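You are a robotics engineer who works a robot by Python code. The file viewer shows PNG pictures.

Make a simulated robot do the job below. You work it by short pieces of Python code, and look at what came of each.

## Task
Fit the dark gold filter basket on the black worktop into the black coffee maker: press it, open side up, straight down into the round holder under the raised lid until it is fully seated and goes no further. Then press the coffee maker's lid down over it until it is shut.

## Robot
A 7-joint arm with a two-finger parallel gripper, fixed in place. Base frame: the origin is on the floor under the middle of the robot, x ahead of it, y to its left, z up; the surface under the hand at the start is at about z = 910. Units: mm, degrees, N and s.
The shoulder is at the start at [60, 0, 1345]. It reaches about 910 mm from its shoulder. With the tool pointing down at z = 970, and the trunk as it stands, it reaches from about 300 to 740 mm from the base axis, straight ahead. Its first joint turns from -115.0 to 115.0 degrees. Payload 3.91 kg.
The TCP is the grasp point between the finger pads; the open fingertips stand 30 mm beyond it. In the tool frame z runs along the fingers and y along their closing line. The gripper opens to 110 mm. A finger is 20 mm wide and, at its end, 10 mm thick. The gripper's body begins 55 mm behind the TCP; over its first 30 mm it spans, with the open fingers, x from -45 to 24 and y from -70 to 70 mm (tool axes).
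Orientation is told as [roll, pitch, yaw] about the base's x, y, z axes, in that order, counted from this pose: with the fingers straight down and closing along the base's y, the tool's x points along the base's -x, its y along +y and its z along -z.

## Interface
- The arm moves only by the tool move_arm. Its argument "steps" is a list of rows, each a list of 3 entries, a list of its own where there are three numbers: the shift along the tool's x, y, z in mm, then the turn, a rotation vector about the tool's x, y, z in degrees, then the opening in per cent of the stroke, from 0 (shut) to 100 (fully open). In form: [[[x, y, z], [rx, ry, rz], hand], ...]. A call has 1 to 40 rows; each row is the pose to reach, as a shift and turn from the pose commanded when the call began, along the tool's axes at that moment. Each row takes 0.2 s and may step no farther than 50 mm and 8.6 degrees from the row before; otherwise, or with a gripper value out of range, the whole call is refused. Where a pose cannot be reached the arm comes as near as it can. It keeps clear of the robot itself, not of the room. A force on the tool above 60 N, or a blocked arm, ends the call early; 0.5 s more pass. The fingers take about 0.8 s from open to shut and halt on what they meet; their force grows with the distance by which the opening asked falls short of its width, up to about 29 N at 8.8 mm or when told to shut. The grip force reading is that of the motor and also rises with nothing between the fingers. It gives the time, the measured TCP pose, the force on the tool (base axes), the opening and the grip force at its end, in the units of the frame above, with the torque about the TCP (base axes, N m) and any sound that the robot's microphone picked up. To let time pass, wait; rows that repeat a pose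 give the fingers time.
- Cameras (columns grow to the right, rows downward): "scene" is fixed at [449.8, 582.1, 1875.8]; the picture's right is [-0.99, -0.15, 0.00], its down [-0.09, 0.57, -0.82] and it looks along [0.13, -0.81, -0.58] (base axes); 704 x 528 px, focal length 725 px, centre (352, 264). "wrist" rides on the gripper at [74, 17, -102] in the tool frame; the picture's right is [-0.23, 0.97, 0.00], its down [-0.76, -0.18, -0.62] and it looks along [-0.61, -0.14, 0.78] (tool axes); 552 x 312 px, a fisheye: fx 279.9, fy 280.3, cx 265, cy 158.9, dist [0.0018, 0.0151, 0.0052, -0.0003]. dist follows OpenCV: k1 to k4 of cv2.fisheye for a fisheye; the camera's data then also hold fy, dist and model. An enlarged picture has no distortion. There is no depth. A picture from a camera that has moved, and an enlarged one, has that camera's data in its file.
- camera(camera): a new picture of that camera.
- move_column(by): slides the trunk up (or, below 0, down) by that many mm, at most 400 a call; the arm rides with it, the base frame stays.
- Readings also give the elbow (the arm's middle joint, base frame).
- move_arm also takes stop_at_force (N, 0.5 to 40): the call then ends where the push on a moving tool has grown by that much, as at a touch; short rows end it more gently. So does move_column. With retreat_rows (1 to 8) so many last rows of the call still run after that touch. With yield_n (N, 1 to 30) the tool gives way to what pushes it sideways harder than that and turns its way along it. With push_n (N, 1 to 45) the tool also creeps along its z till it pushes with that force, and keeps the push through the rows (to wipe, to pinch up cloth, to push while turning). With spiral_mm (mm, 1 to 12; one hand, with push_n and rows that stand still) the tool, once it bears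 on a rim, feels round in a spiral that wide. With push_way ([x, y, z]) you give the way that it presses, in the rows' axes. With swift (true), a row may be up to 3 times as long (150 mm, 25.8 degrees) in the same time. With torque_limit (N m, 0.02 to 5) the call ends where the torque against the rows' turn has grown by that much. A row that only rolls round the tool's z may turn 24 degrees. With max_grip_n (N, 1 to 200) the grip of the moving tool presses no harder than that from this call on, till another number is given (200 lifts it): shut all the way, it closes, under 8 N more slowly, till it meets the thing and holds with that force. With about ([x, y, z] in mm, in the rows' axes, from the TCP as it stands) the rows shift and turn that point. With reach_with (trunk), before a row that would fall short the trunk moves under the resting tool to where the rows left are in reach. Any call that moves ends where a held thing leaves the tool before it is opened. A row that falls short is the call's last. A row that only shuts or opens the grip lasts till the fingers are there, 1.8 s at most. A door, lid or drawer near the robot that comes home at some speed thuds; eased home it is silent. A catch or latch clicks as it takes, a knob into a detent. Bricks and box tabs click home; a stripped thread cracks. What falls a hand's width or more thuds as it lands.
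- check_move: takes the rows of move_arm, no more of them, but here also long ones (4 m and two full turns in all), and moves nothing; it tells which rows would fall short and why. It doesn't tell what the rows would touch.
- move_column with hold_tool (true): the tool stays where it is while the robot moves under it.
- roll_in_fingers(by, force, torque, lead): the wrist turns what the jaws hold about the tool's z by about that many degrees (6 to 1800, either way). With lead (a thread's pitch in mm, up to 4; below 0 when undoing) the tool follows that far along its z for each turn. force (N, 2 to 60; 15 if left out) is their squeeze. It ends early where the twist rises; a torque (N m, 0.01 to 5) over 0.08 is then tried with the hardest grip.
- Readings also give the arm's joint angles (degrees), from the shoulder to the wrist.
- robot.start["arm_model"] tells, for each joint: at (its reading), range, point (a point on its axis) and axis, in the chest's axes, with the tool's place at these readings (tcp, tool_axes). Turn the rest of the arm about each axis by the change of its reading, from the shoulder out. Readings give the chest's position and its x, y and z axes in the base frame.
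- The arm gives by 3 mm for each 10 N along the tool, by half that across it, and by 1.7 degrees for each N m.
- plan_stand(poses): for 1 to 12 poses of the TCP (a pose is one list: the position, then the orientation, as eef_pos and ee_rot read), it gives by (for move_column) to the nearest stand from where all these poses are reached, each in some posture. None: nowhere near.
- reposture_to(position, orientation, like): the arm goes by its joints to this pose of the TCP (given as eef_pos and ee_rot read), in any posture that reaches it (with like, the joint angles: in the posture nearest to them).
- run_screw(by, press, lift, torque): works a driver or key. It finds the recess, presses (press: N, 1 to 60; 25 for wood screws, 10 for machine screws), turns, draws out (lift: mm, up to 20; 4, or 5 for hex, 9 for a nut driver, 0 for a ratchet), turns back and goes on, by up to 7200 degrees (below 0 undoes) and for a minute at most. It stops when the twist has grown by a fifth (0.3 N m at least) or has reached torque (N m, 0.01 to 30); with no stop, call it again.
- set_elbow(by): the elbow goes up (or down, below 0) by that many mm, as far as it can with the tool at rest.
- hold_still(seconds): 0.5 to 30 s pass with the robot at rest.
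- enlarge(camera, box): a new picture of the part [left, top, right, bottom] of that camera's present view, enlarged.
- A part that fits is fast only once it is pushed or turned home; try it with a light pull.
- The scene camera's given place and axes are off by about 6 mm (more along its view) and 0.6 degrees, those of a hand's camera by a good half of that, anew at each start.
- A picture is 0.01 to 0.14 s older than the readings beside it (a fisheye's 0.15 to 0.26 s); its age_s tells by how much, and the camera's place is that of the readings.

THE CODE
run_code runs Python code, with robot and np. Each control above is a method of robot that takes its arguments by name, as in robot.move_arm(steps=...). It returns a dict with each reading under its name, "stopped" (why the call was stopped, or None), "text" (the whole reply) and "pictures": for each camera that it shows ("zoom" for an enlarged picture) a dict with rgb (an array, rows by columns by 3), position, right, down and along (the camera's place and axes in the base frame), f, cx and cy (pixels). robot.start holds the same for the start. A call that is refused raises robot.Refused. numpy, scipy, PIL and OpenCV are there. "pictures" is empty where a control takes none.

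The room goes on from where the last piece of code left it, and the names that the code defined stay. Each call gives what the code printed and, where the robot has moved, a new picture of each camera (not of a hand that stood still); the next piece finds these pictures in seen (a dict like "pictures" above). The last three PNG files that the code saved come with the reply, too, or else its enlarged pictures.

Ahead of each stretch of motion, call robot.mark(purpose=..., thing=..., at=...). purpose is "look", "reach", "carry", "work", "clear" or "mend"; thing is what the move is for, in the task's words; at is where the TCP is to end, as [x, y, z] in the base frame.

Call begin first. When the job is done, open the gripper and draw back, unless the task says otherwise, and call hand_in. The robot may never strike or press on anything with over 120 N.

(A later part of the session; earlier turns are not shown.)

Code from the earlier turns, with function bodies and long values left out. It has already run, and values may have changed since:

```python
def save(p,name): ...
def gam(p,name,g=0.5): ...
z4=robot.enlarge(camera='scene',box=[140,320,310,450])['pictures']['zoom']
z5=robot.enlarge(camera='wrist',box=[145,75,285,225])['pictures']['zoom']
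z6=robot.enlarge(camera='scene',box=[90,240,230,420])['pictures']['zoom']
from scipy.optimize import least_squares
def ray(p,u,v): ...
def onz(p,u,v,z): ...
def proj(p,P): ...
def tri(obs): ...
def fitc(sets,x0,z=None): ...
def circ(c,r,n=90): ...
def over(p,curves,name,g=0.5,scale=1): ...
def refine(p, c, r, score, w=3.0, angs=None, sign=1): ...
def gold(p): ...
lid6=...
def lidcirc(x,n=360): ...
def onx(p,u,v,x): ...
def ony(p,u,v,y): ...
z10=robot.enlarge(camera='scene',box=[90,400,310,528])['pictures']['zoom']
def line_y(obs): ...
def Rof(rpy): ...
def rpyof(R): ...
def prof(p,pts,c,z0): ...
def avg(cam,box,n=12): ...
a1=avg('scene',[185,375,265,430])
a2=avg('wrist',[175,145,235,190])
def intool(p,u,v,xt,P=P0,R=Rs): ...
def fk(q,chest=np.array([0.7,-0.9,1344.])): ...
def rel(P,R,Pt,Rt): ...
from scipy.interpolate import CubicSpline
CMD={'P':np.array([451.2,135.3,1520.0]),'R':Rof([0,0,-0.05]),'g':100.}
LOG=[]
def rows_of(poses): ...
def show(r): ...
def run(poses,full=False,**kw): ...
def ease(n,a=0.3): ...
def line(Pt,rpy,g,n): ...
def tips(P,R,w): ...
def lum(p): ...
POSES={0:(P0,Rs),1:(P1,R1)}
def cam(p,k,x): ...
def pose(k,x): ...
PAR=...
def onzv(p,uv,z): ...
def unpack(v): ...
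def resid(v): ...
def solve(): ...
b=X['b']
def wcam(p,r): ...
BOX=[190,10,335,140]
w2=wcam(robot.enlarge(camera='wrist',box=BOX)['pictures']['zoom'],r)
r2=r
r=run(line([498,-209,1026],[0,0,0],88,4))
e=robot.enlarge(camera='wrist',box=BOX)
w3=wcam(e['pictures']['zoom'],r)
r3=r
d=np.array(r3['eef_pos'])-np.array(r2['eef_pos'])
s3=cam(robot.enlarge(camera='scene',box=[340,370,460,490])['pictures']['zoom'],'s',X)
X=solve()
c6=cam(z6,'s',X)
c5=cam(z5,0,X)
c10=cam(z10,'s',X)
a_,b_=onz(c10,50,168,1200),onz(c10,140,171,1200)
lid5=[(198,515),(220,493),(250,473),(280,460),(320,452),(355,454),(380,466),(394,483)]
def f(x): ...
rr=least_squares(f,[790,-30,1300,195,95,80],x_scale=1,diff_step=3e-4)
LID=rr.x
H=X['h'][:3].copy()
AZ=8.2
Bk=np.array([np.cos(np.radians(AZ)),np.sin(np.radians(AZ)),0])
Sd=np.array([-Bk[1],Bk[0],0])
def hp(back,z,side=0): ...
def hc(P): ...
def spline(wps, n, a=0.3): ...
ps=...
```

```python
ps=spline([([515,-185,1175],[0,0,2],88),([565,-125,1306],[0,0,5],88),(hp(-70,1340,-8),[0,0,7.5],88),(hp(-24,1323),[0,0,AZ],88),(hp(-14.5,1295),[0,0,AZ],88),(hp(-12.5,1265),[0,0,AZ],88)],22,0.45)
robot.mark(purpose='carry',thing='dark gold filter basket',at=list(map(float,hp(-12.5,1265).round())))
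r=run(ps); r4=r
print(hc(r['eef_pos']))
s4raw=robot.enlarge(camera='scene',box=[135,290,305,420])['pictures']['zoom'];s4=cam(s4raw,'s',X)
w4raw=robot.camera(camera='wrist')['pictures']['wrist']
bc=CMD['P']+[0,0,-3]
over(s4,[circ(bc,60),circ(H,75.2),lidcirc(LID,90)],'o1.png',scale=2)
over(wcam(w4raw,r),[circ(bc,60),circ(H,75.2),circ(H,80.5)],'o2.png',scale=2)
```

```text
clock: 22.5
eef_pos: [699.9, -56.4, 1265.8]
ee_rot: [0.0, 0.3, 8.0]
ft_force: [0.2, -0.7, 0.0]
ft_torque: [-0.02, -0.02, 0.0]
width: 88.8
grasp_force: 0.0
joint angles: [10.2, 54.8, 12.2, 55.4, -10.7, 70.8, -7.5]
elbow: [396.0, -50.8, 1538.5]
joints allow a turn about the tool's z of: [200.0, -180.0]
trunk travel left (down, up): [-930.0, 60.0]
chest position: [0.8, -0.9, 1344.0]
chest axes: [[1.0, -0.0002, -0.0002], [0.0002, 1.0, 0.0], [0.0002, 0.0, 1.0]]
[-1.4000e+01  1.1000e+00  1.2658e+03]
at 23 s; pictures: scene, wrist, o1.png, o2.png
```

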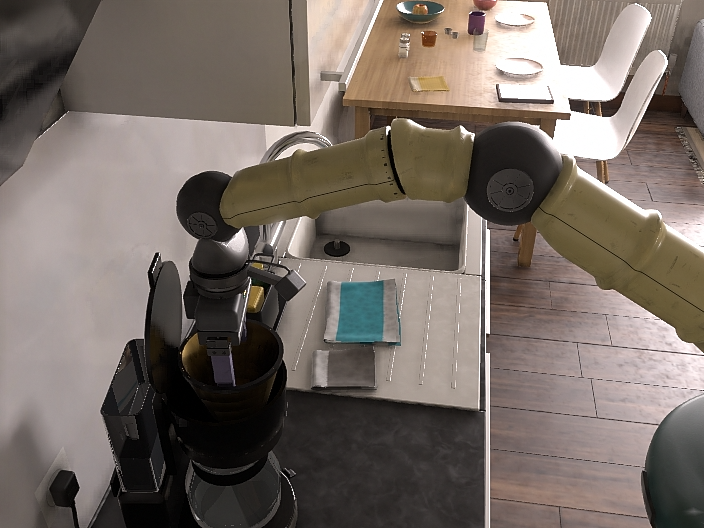

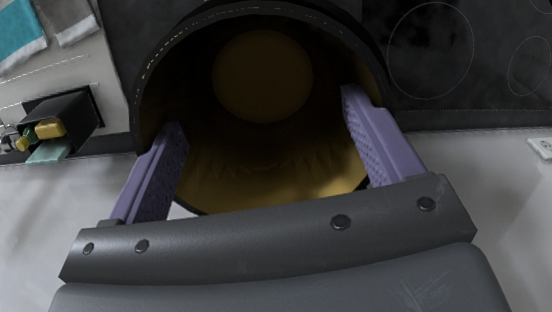

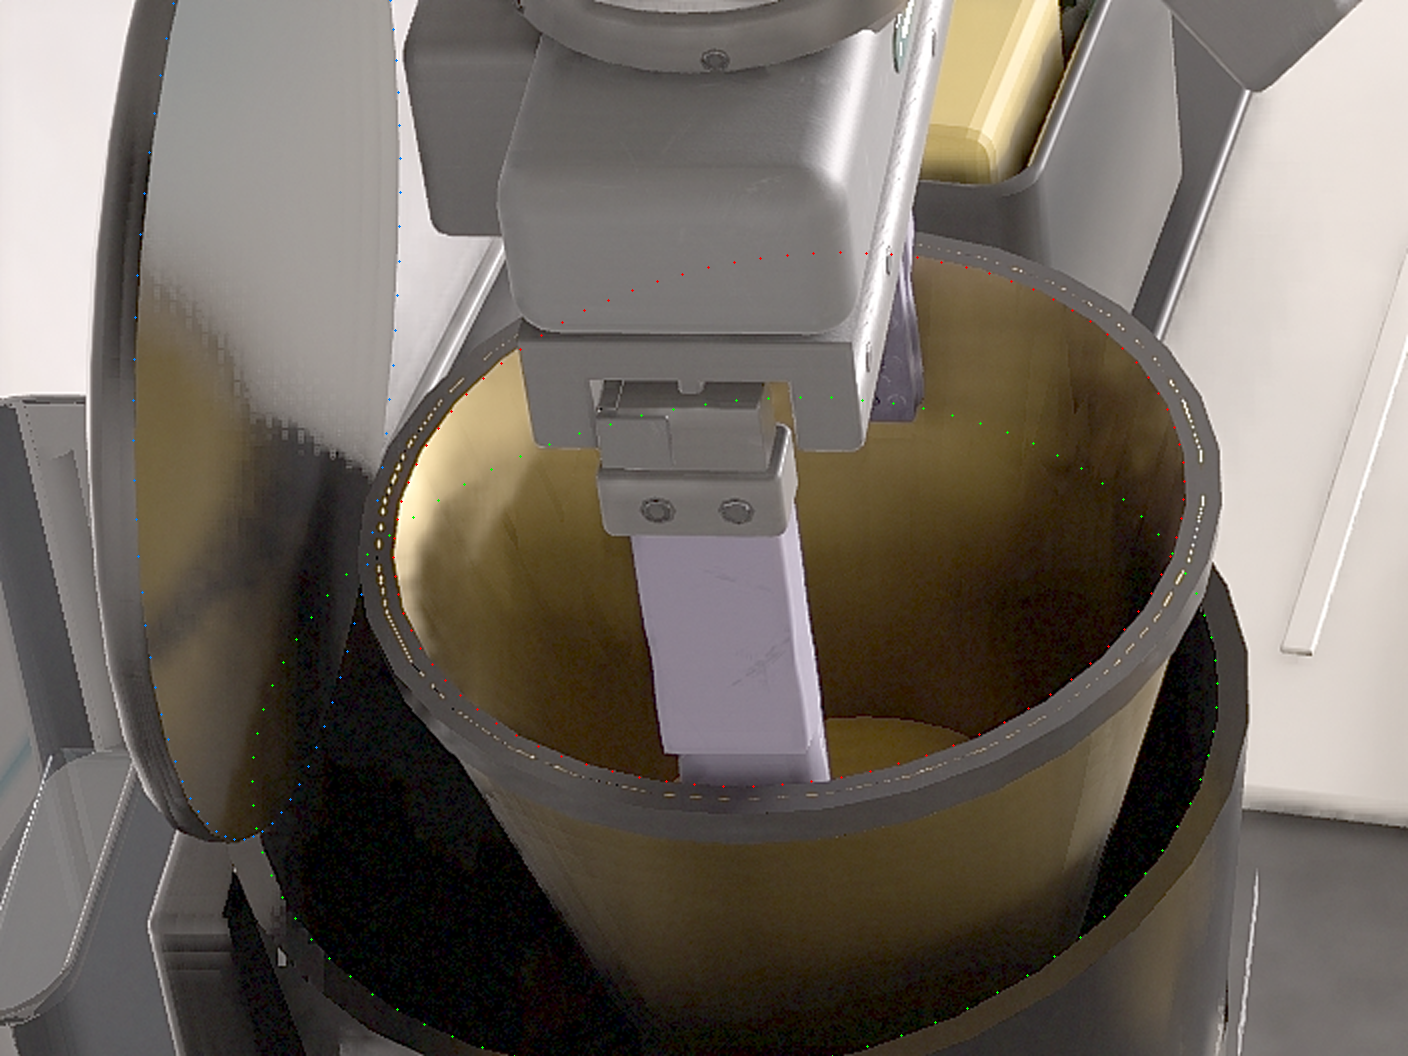

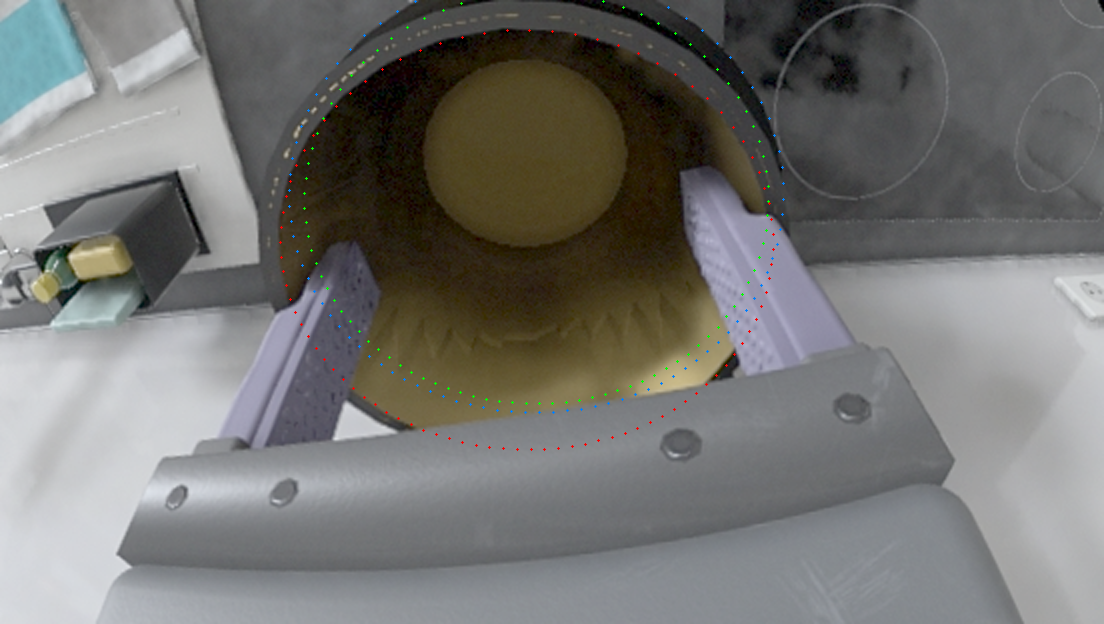

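```python
Ry=Rof([0,0,AZ])
robot.mark(purpose='carry',thing='dark gold filter basket',at=list(map(float,hp(0,1208).round())))
prof_=[(-12,1261),(-11.2,1256),(-10.3,1251),(-9.4,1246),(-8.5,1241),(-7.7,1236),(-7,1231),(-6.4,1226),(-5.4,1222.5),(-3,1219.5),(-0.8,1217),(0,1214),(0,1211),(0,1208),(0,1205),(0,1202)]
r=run([(hp(o,z),Ry,88) for o,z in prof_],stop_at_force=5); r5=r
print(hc(r['eef_pos']))
def look(r,dz=-3):
    global s5,w5
    s5=cam(robot.enlarge(camera='scene',box=[140,310,310,440])['pictures']['zoom'],'s',X)
    w5=wcam(robot.camera(camera='wrist')['pictures']['wrist'],r)
    bc=np.array(r['eef_pos'])+[0,0,dz]
    over(s5,[circ(bc,60),circ(H,75.2),lidcirc(LID,90)],'o1.png',scale=2)
    over(w5,[circ(bc,60),circ(H,75.2),circ(H,80.5)],'o2.png',scale=2)
look(r)
```

```text
clock: 26.6
eef_pos: [714.2, -55.5, 1204.3]
ee_rot: [-0.1, 0.3, 8.0]
ft_force: [0.8, -0.5, 5.0]
ft_torque: [-0.05, 0.14, 0.02]
width: 88.9
grasp_force: 0.0
joint angles: [9.3, 61.0, 11.4, 53.5, -11.2, 66.5, -7.2]
elbow: [412.2, -51.4, 1500.3]
joints allow a turn about the tool's z of: [200.0, -180.0]
trunk travel left (down, up): [-930.0, 60.0]
chest position: [0.4, -1.2, 1344.1]
chest axes: [[1.0, -0.0002, 0.0001], [0.0002, 1.0, 0.0001], [-0.0001, -0.0001, 1.0]]
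[ 3.0000e-01 -1.0000e-01  1.2043e+03]
at 27 s; pictures: scene, wrist, o1.png, o2.png
```

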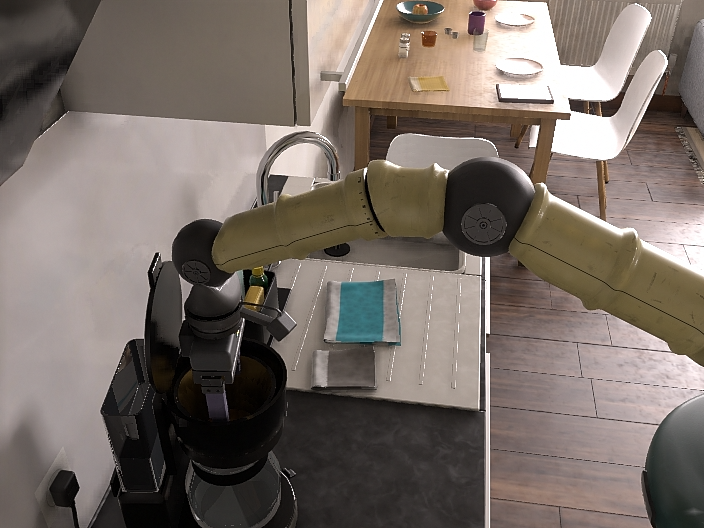

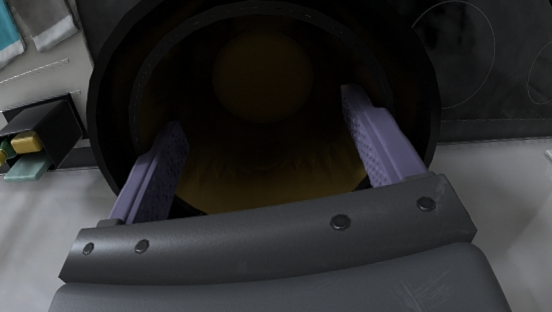

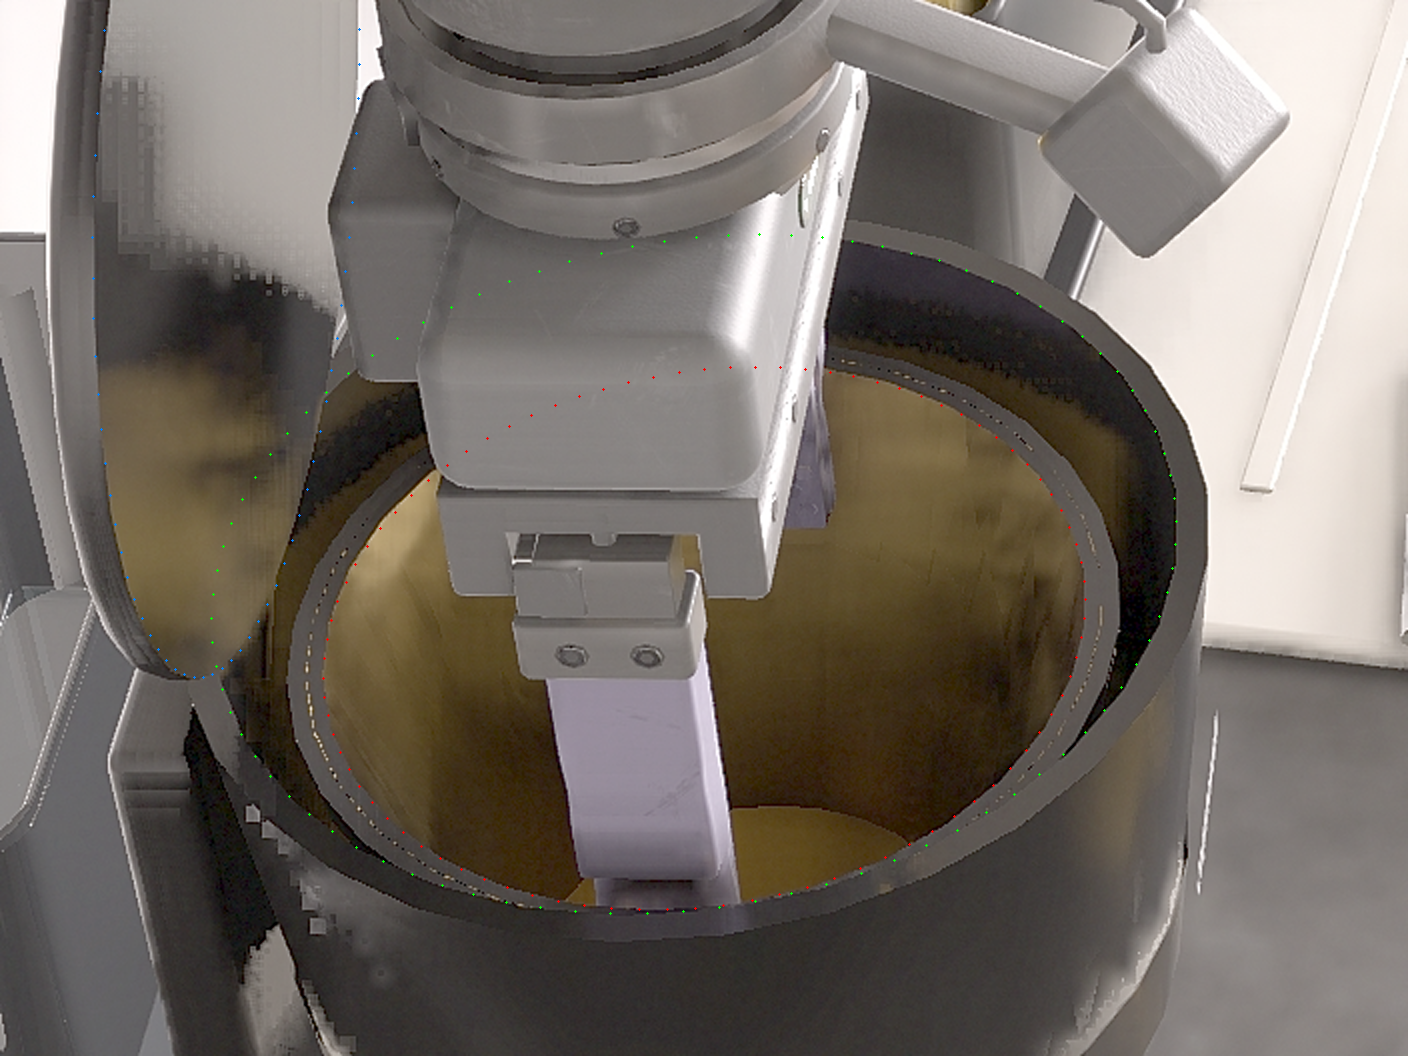

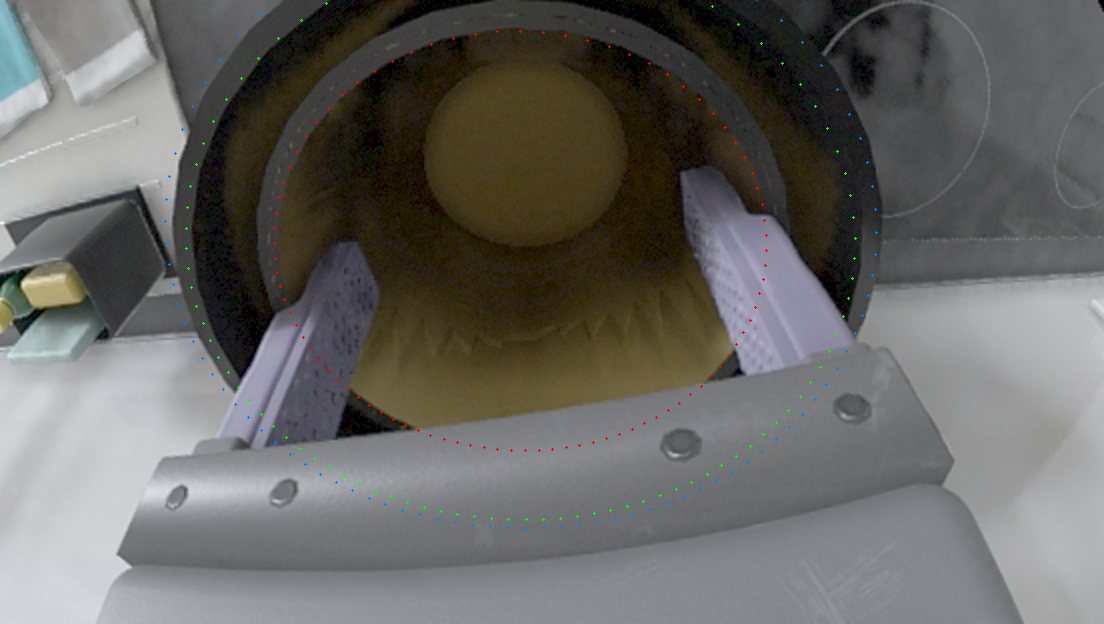

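```python
def avgcam(n=10):
    ps=[robot.camera(camera='wrist')['pictures']['wrist'] for i in range(n)]
    p=dict(ps[0]); p['rgb']=np.mean([q['rgb'].astype(float) for q in ps],0); return p
def fitr(p,pts,x0,rad):
    def f(x): return [np.linalg.norm(onz(p,u,v,x[2])[:2]-x[:2])-rad for u,v in pts]
    rr=least_squares(f,x0,loss='soft_l1',f_scale=0.3); return rr.x,np.median(np.abs(rr.fun)).round(2),len(pts)
wa=wcam(avgcam(4),r5)
eo=refine(wa,H+[0,1.5,0],75.2,lum(wa),w=3,sign=1,angs=list(range(70,150,3))+list(range(222,300,3)))
hx=fitr(wa,eo,H,75.2);print('holder',hc(hx[0]),hx[1:])
eb=refine(wa,[714,-55,1201],65.5,lum(wa),w=3,sign=-1,angs=list(range(115,275,3)))
bx=fitr(wa,eb,[714,-55,1201],65.5);print('basket rim',hc(bx[0]),bx[1:])
ef=refine(wa,[714,-55,1119],37.1,lum(wa),w=4,sign=-1)
fx=fitr(wa,ef,[714,-55,1119],37.1);print('basket floor',hc(fx[0]),fx[1:])
over(wa,[circ(hx[0],75.2),circ(bx[0],65.5),circ(fx[0],37.1)],'o1.png',scale=2)
```

```text
holder [-3.000e-01  1.700e+00  1.217e+03] (np.float64(0.27), 51)
basket rim [2.0000e-01 7.0000e-01 1.2004e+03] (np.float64(0.09), 53)
basket floor [6.0000e-01 2.0000e-01 1.1174e+03] (np.float64(0.14), 72)
at 29 s; pictures: o1.png
```

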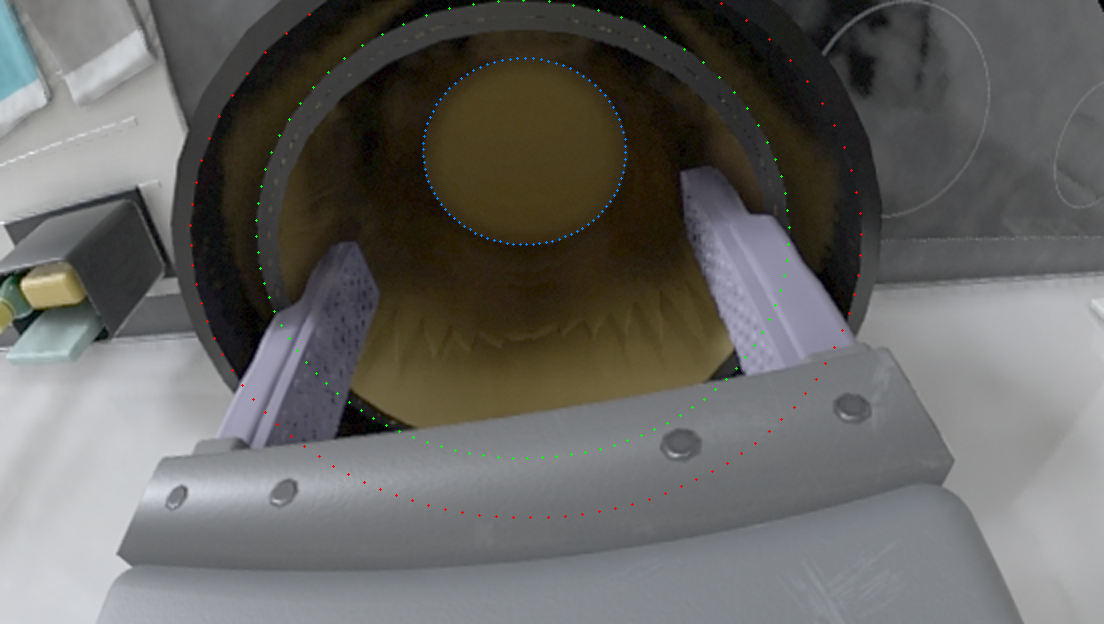

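```python
robot.mark(purpose='work',thing='dark gold filter basket',at=list(map(float,hp(0,1198).round())))
ps=[(hp(-0.3,1201,0.7),Ry,88)]+[(hp(-0.4,1200,1.0),Ry,88)]*9
r=run(ps,push_n=28); r6=r
print(hc(r['eef_pos']))
def meas(r,zb):
    wa=wcam(avgcam(1),r)
    eo=refine(wa,H+[0,1.5,0],75.2,lum(wa),w=3,sign=1,angs=list(range(70,140,3))+list(range(230,300,3)))
    hx=fitr(wa,eo,H,75.2);print('holder',hc(hx[0]),hx[1:])
    eb=refine(wa,[714,-55,zb],65.5,lum(wa),w=3,sign=-1,angs=list(range(115,275,3)))
    bx=fitr(wa,eb,[714,-55,zb],65.5);print('basket rim',hc(bx[0]),bx[1:])
    ef=refine(wa,[714,-55,zb-82],37.1,lum(wa),w=4,sign=-1)
    fx=fitr(wa,ef,[714,-55,zb-82],37.1);print('basket floor',hc(fx[0]),fx[1:])
    over(wa,[circ(hx[0],75.2),circ(bx[0],65.5),circ(fx[0],37.1)],'o3.png',scale=2)
np.set_printoptions(suppress=True)
meas(r,r['eef_pos'][2]-3.5)
```

```text
clock: 31.7
eef_pos: [712.6, -54.8, 1204.4]
ee_rot: [-0.3, -0.6, 7.9]
ft_force: [2.4, -0.8, 28.9]
mean force: [2.23, -1.36, 27.53]
ft_torque: [0.08, 0.14, 0.0]
width: 89.3
grasp_force: 0.0
joint angles: [9.3, 60.9, 11.4, 54.0, -11.1, 65.4, -7.1]
elbow: [412.2, -51.4, 1500.3]
joints allow a turn about the tool's z of: [200.0, -180.0]
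trunk travel left (down, up): [-930.0, 60.0]
chest position: [-3.4, -0.4, 1344.0]
chest axes: [[1.0, -0.0002, 0.0021], [0.0002, 1.0, 0.0], [-0.0021, 0.0, 1.0]]
[-1.2000e+00  9.0000e-01  1.2044e+03]
holder [  -0.6    1.2 1217.5] (np.float64(0.24), 41)
basket rim [  -0.4    0.5 1200.9] (np.float64(0.09), 54)
basket floor [   0.1    0.  1118.3] (np.float64(0.15), 72)
at 32 s; pictures: scene, wrist, o3.png
```

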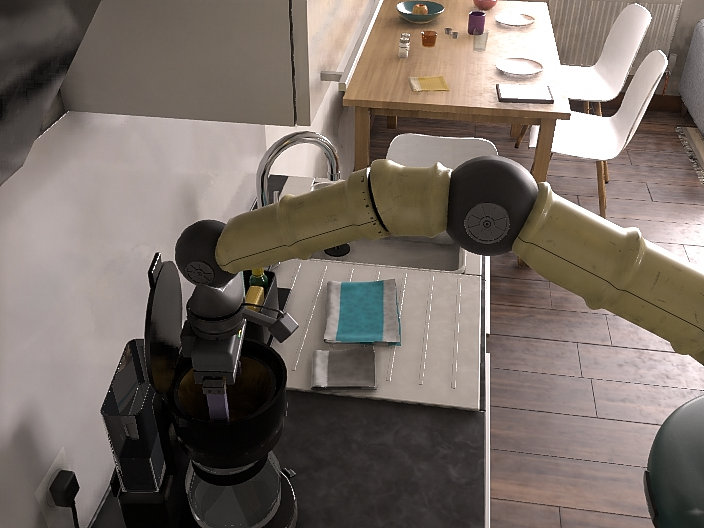

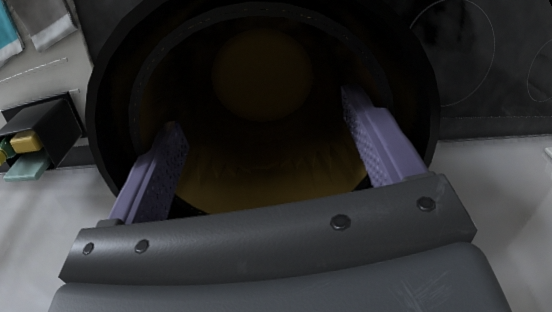

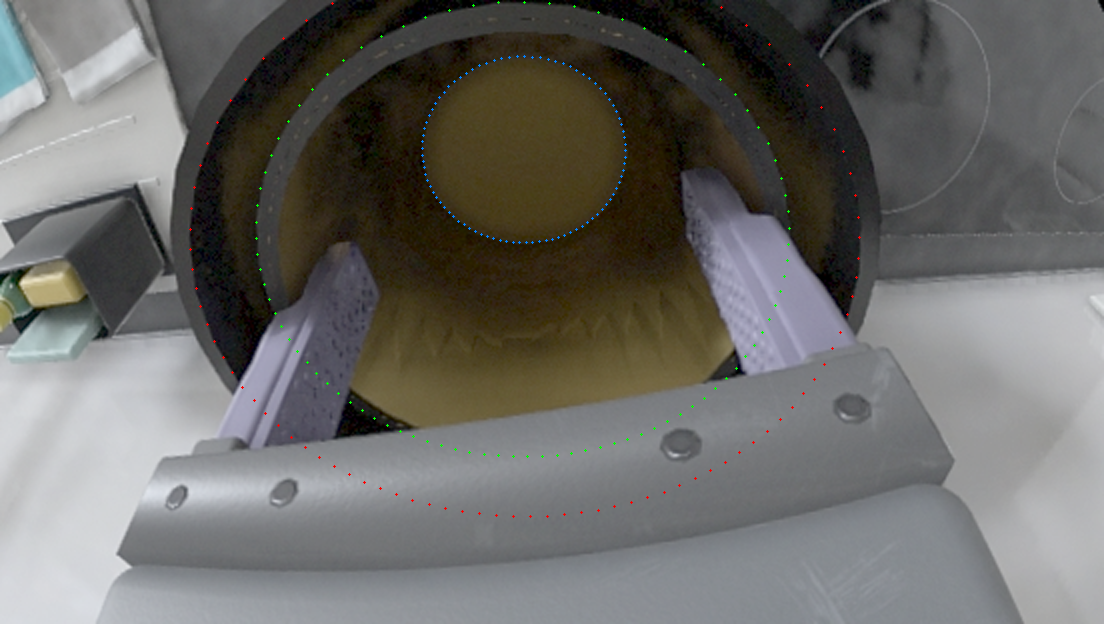

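```python
ca1=cam(a1,'s',X);ca2=cam(a2,0,X)
pa1=[(139,407),(165,381),(210,347),(270,315),(335,292),(390,281),(437,276)]
pa2=[(240,246),(290,260),(340,264),(388,257),(445,229)]
print(fitc([(ca1,pa1),(ca2,pa2)],[714,-55,1115,50]))
print(prof(ca1,pa1,H[:2]+[0,1],1115),prof(ca2,pa2,H[:2]+[0,1],1115))
for z in (1104,1108,1112,1116,1120):
    print(z,[round(float(np.linalg.norm(onz(p,u,v,z)[:2]-H[:2])),1) for p,pp in ((ca1,pa1),(ca2,pa2)) for u,v in pp])
print('outer',prof(c10,[(300,285),(330,313),(380,334),(430,340),(500,328),(560,297),(597,255)],H[:2],1150))
print('band',prof(c10,[(326,325),(345,362),(390,387),(440,393),(500,378),(550,340),(570,300)],H[:2],1100))
print('dark bit',[hc(onz(ca2,u,v,1112.5)) for u,v in [(283,149),(305,162),(332,163)]])
z15=cam(robot.enlarge(camera='scene',box=[170,420,300,510])['pictures']['zoom'],'s',X)
over(z15,[circ([H[0],H[1],1125],69.5),circ([H[0],H[1],1108],55)],'o1.png',scale=2)
```

```text
(array([ 713.7,  -56.1, 1112.5,   54.2]), np.float64(0.25))
(array([1116.9,   51.2]), np.float64(0.08)) (array([1116.9,   51. ]), np.float64(0.61))
1104 [59.9, 60.7, 61.7, 62.4, 62.8, 62.8, 62.8, 62.6, 61.8, 61.1, 60.1, 58.1]
1108 [57.0, 57.6, 58.2, 58.6, 58.9, 58.9, 59.0, 59.1, 58.3, 57.7, 57.1, 56.0]
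1112 [54.2, 54.5, 54.8, 54.9, 55.1, 55.0, 55.1, 55.7, 54.7, 54.4, 54.2, 54.0]
1116 [51.5, 51.5, 51.4, 51.2, 51.2, 51.1, 51.3, 52.2, 51.2, 51.0, 51.3, 52.2]
1120 [49.0, 48.6, 48.1, 47.6, 47.3, 47.2, 47.5, 48.8, 47.6, 47.7, 48.5, 50.5]
outer (array([1124.7,   70.1]), np.float64(0.39))
band (array([1077. ,   57.1]), np.float64(4.24))
dark bit [array([   2.8,  -12.7, 1112.5]), array([   9.8,   -8.8, 1112.5]), array([  13.2,   -1.1, 1112.5])]
at 34 s; pictures: o1.png
```

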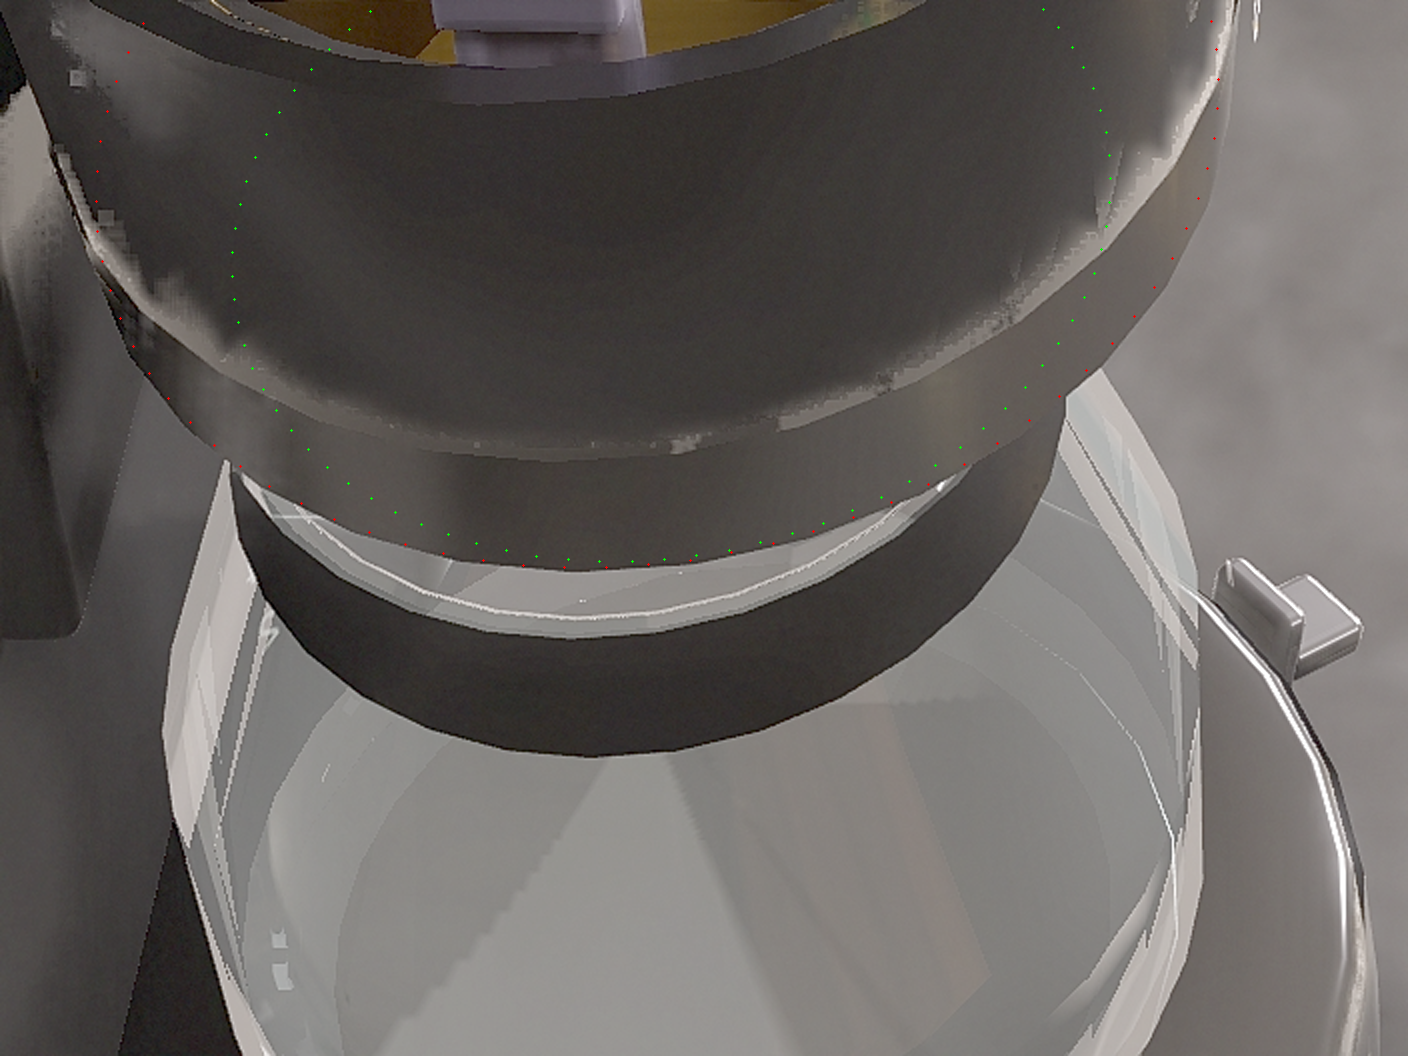

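```python
robot.mark(purpose='work',thing='dark gold filter basket',at=list(map(float,hp(0,1205).round())))
r=robot.move_arm(steps=[[[0,0,-d],[0,0,0],88] for d in (3,6,8.5,10,10.8,10.8,10.8,10.8)]); LOG.append(r); print(r['text']); r7=r
print(hc(r['eef_pos']))
meas(r,r['eef_pos'][2]-3.5)
```

```text
clock: 35.8
eef_pos: [712.8, -54.5, 1204.5]
ee_rot: [-0.2, -0.3, 7.9]
ft_force: [-0.7, -1.8, 8.7]
mean force: [-0.56, -0.44, 8.57]
ft_torque: [0.03, -0.03, 0.02]
width: 89.3
grasp_force: 0.0
joint angles: [9.3, 60.8, 11.3, 54.1, -11.0, 65.8, -7.1]
elbow: [413.4, -48.4, 1502.5]
joints allow a turn about the tool's z of: [200.0, -180.0]
trunk travel left (down, up): [-930.0, 60.0]
chest position: [-0.6, -0.2, 1344.6]
chest axes: [[1.0, 0.0, 0.0006], [0.0, 1.0, 0.0001], [-0.0006, -0.0001, 1.0]]
[  -1.     1.1 1204.5]
holder [  -0.2    2.2 1217.6] (np.float64(0.34), 47)
basket rim [   0.2    2.  1201.5] (np.float64(0.12), 54)
basket floor [   0.2    1.6 1118.9] (np.float64(0.16), 72)
at 36 s; pictures: scene, wrist, o3.png
```

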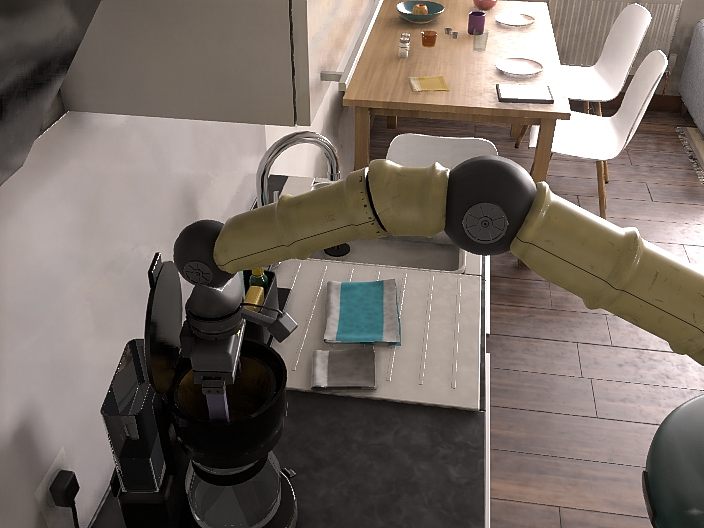

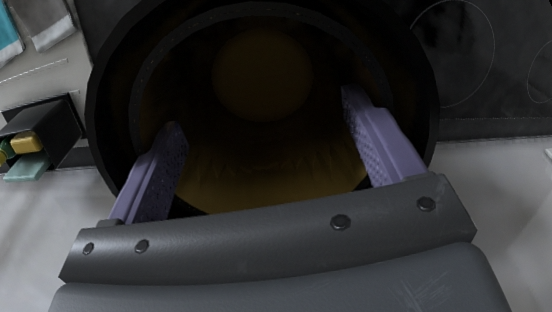

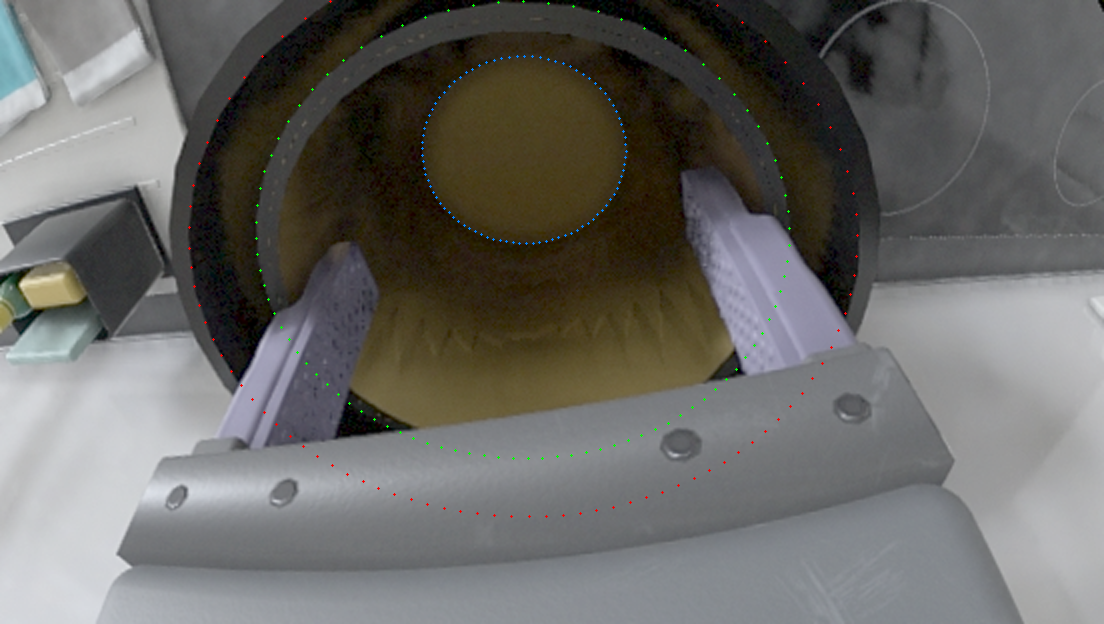

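```python
r=robot.move_arm(steps=[[[0,0,-d],[0,0,0],88] for d in (2.5,5,7,7,7,7)]); LOG.append(r); print(r['text']); r8=r
print(hc(r['eef_pos']))
meas(r,r['eef_pos'][2]-3.5)
```

```text
clock: 39.3
eef_pos: [713.3, -52.5, 1206.3]
ee_rot: [0.0, 0.2, 8.0]
ft_force: [0.2, 0.0, -0.6]
mean force: [0.33, 0.07, -0.55]
ft_torque: [-0.02, 0.01, -0.01]
width: 89.3
grasp_force: 0.0
joint angles: [9.2, 60.7, 11.3, 53.9, -10.9, 66.5, -7.1]
elbow: [415.2, -46.9, 1499.6]
joints allow a turn about the tool's z of: [200.0, -180.0]
trunk travel left (down, up): [-930.0, 60.0]
chest position: [0.5, 0.6, 1344.2]
chest axes: [[1.0, -0.0002, -0.0004], [0.0002, 1.0, 0.0], [0.0004, 0.0, 1.0]]
[  -0.2    3.  1206.3]
holder [  -0.1    2.1 1217. ] (np.float64(0.26), 43)
basket rim [  -0.4    2.8 1202.9] (np.float64(0.1), 54)
basket floor [  -0.6    2.3 1119.6] (np.float64(0.17), 72)
at 40 s; pictures: scene, wrist, o3.png
```

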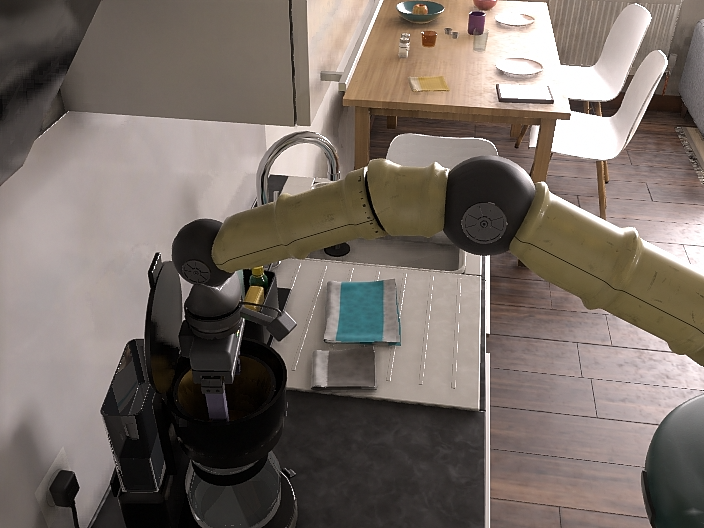

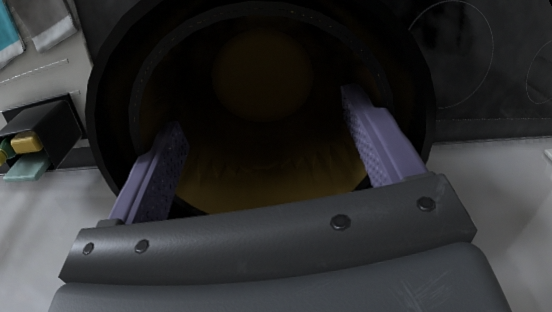

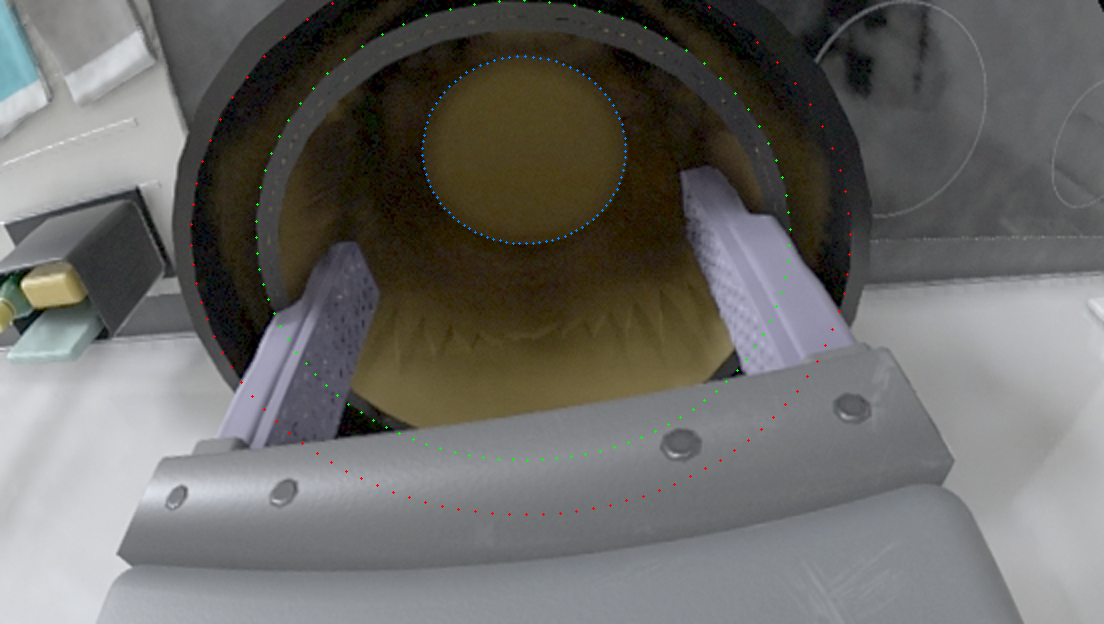

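```python
robot.mark(purpose='work',thing='dark gold filter basket',at=list(map(float,hp(0,1204,2).round())))
r=robot.move_arm(steps=[[[0,-0.4*d/16,-d],[0,0,0],88] for d in (4,10,14.5,16,16,16)]); LOG.append(r); print(r['text'])
print(hc(r['eef_pos']))
r=robot.move_arm(steps=[[[0,0,d],[0,0,0],88] for d in (2,5,8,11,13.5,15.5,15.5,15.5)]); LOG.append(r); print(r['text'])
print(hc(r['eef_pos']))
r=robot.move_arm(steps=[[[0,0,d],[0,0,0],88] for d in [2,4]+[4]*10],push_n=42); LOG.append(r); print(r['text']); r9=r
print(hc(r['eef_pos']))
meas(r,r['eef_pos'][2]-3.5)
```

```text
clock: 41.0
eef_pos: [712.0, -53.0, 1221.0]
ee_rot: [0.0, 0.2, 8.0]
ft_force: [-0.9, 0.3, -0.3]
mean force: [0.03, -0.03, -0.14]
ft_torque: [0.0, -0.01, -0.04]
width: 89.2
grasp_force: 0.1
joint angles: [9.1, 59.6, 11.4, 53.3, -10.8, 68.1, -7.2]
elbow: [412.0, -50.0, 1509.7]
joints allow a turn about the tool's z of: [200.0, -180.0]
trunk travel left (down, up): [-930.0, 60.0]
chest position: [0.4, 0.4, 1344.2]
chest axes: [[1.0, -0.0002, -0.0003], [0.0002, 1.0, 0.0001], [0.0003, -0.0001, 1.0]]
[  -1.6    2.7 1221. ]
clock: 42.8
eef_pos: [714.3, -54.2, 1206.2]
ee_rot: [0.0, 0.2, 8.0]
ft_force: [-0.4, 0.3, -0.8]
mean force: [0.16, -0.17, 0.22]
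ft_torque: [-0.03, 0.01, -0.01]
width: 89.2
grasp_force: 0.0
joint angles: [9.2, 60.8, 11.2, 53.6, -10.8, 66.6, -7.3]
elbow: [416.0, -50.6, 1502.3]
joints allow a turn about the tool's z of: [200.0, -180.0]
trunk travel left (down, up): [-930.0, 60.0]
chest position: [0.3, 0.5, 1344.2]
chest axes: [[1.0, -0.0002, -0.0002], [0.0002, 1.0, 0.0], [0.0002, 0.0, 1.0]]
[   0.5    1.2 1206.2]
clock: 45.5
eef_pos: [711.9, -54.9, 1203.9]
ee_rot: [-0.2, -0.8, 7.9]
ft_force: [-0.5, 0.1, 42.4]
mean force: [-0.11, 0.06, 39.45]
ft_torque: [0.07, 0.13, 0.03]
width: 89.8
grasp_force: 0.0
joint angles: [9.2, 61.2, 11.1, 53.7, -10.8, 65.3, -7.3]
elbow: [414.0, -49.6, 1501.1]
joints allow a turn about the tool's z of: [200.0, -180.0]
trunk travel left (down, up): [-930.0, 60.0]
chest position: [-5.4, 0.0, 1344.4]
chest axes: [[1.0, -0.0002, 0.0036], [0.0002, 1.0, -0.0003], [-0.0036, 0.0003, 1.0]]
[  -1.9    0.9 1203.9]
holder [  -1.     1.2 1217.8] (np.float64(0.26), 43)
basket rim [  -0.9    0.9 1201.2] (np.float64(0.1), 54)
basket floor [  -0.6    0.5 1118.9] (np.float64(0.15), 72)
at 46 s; pictures: scene, wrist, o3.png
```

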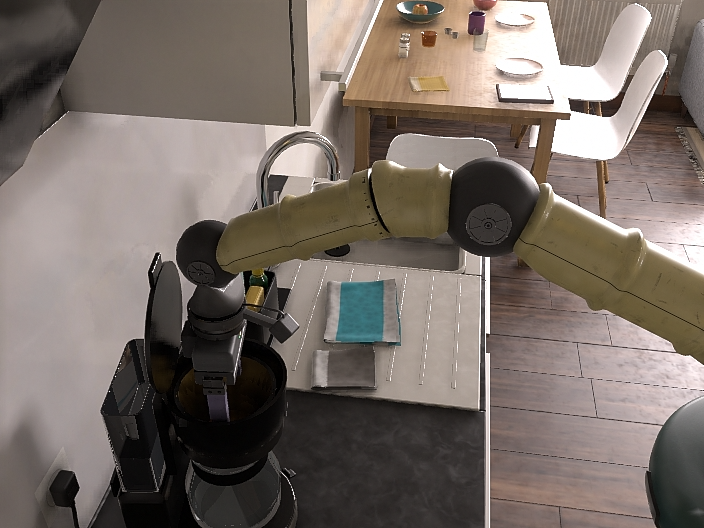

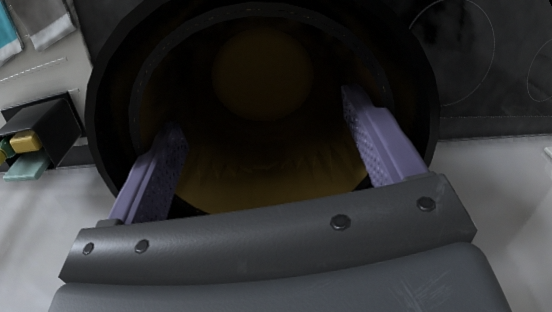

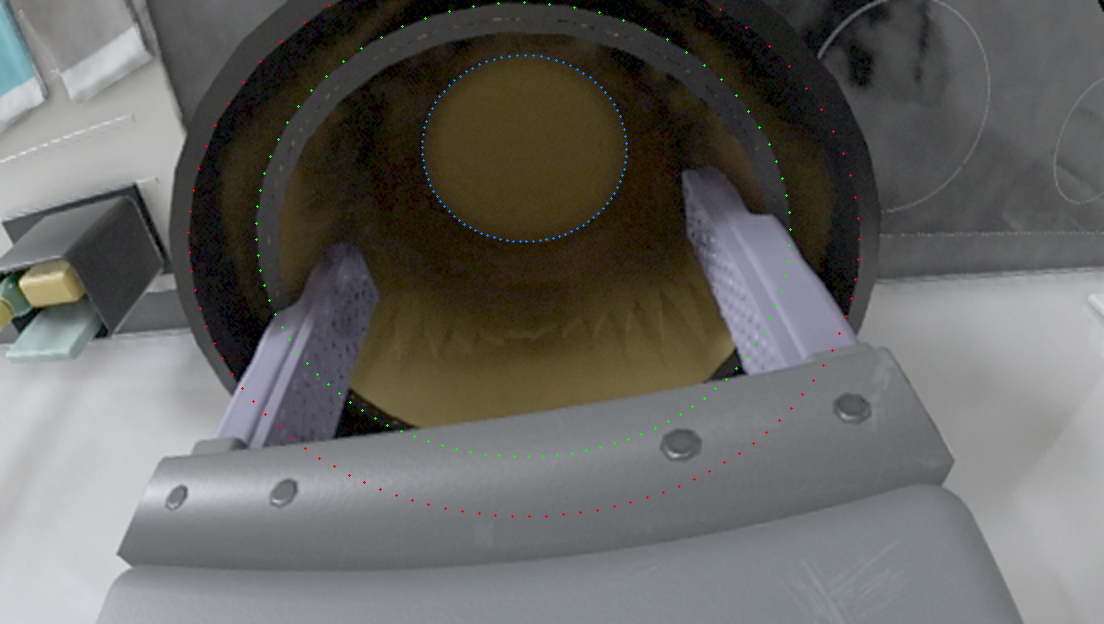

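```python
r=robot.move_arm(steps=[[[0,0,-d],[0,0,0],88] for d in (5,12,18,21,21,21,21)]); LOG.append(r); print(r['text'])
F=r['mean force'][2]
d=float(np.clip((F+2.2)/1.8,0.5,5)); print('d',d)
r=robot.move_arm(steps=[[[0,0,-d*u],[0,0,0],88] for u in (0.6,1,1,1,1,1)]); LOG.append(r); print(r['text']); r10=r
print(hc(r['eef_pos']))
meas(r,r['eef_pos'][2]-3.5)
```

```text
clock: 49.1
eef_pos: [712.0, -54.5, 1204.4]
ee_rot: [-0.1, 0.0, 8.0]
ft_force: [-1.3, 0.0, 3.9]
mean force: [-0.98, 0.16, 4.64]
ft_torque: [0.04, -0.06, -0.01]
width: 89.6
grasp_force: 0.1
joint angles: [9.2, 60.8, 11.1, 53.9, -10.7, 66.0, -7.3]
elbow: [412.8, -47.5, 1502.6]
joints allow a turn about the tool's z of: [200.0, -180.0]
trunk travel left (down, up): [-930.0, 60.0]
chest position: [-0.6, 0.2, 1342.9]
chest axes: [[1.0, -0.0002, 0.0003], [0.0002, 1.0, -0.0001], [-0.0003, 0.0001, 1.0]]
d 3.8
clock: 50.5
eef_pos: [713.8, -54.5, 1205.4]
ee_rot: [-0.2, 0.1, 8.1]
ft_force: [0.2, -0.2, -1.3]
mean force: [0.0, 0.19, -0.46]
ft_torque: [-0.01, 0.03, 0.0]
width: 89.4
grasp_force: 0.1
joint angles: [9.1, 61.0, 11.0, 53.4, -10.7, 66.6, -7.4]
elbow: [411.7, -52.1, 1499.4]
joints allow a turn about the tool's z of: [200.0, -180.0]
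trunk travel left (down, up): [-930.0, 60.0]
chest position: [-0.3, 0.6, 1343.9]
chest axes: [[1.0, -0.0002, -0.0003], [0.0002, 1.0, 0.0], [0.0003, 0.0, 1.0]]
[   0.     1.  1205.4]
holder [   0.2    2.1 1217.3] (np.float64(0.43), 47)
basket rim [   1.     1.9 1201.8] (np.float64(0.11), 54)
basket floor [   0.7    1.5 1118.7] (np.float64(0.21), 72)
at 51 s; pictures: scene, wrist, o3.png
```

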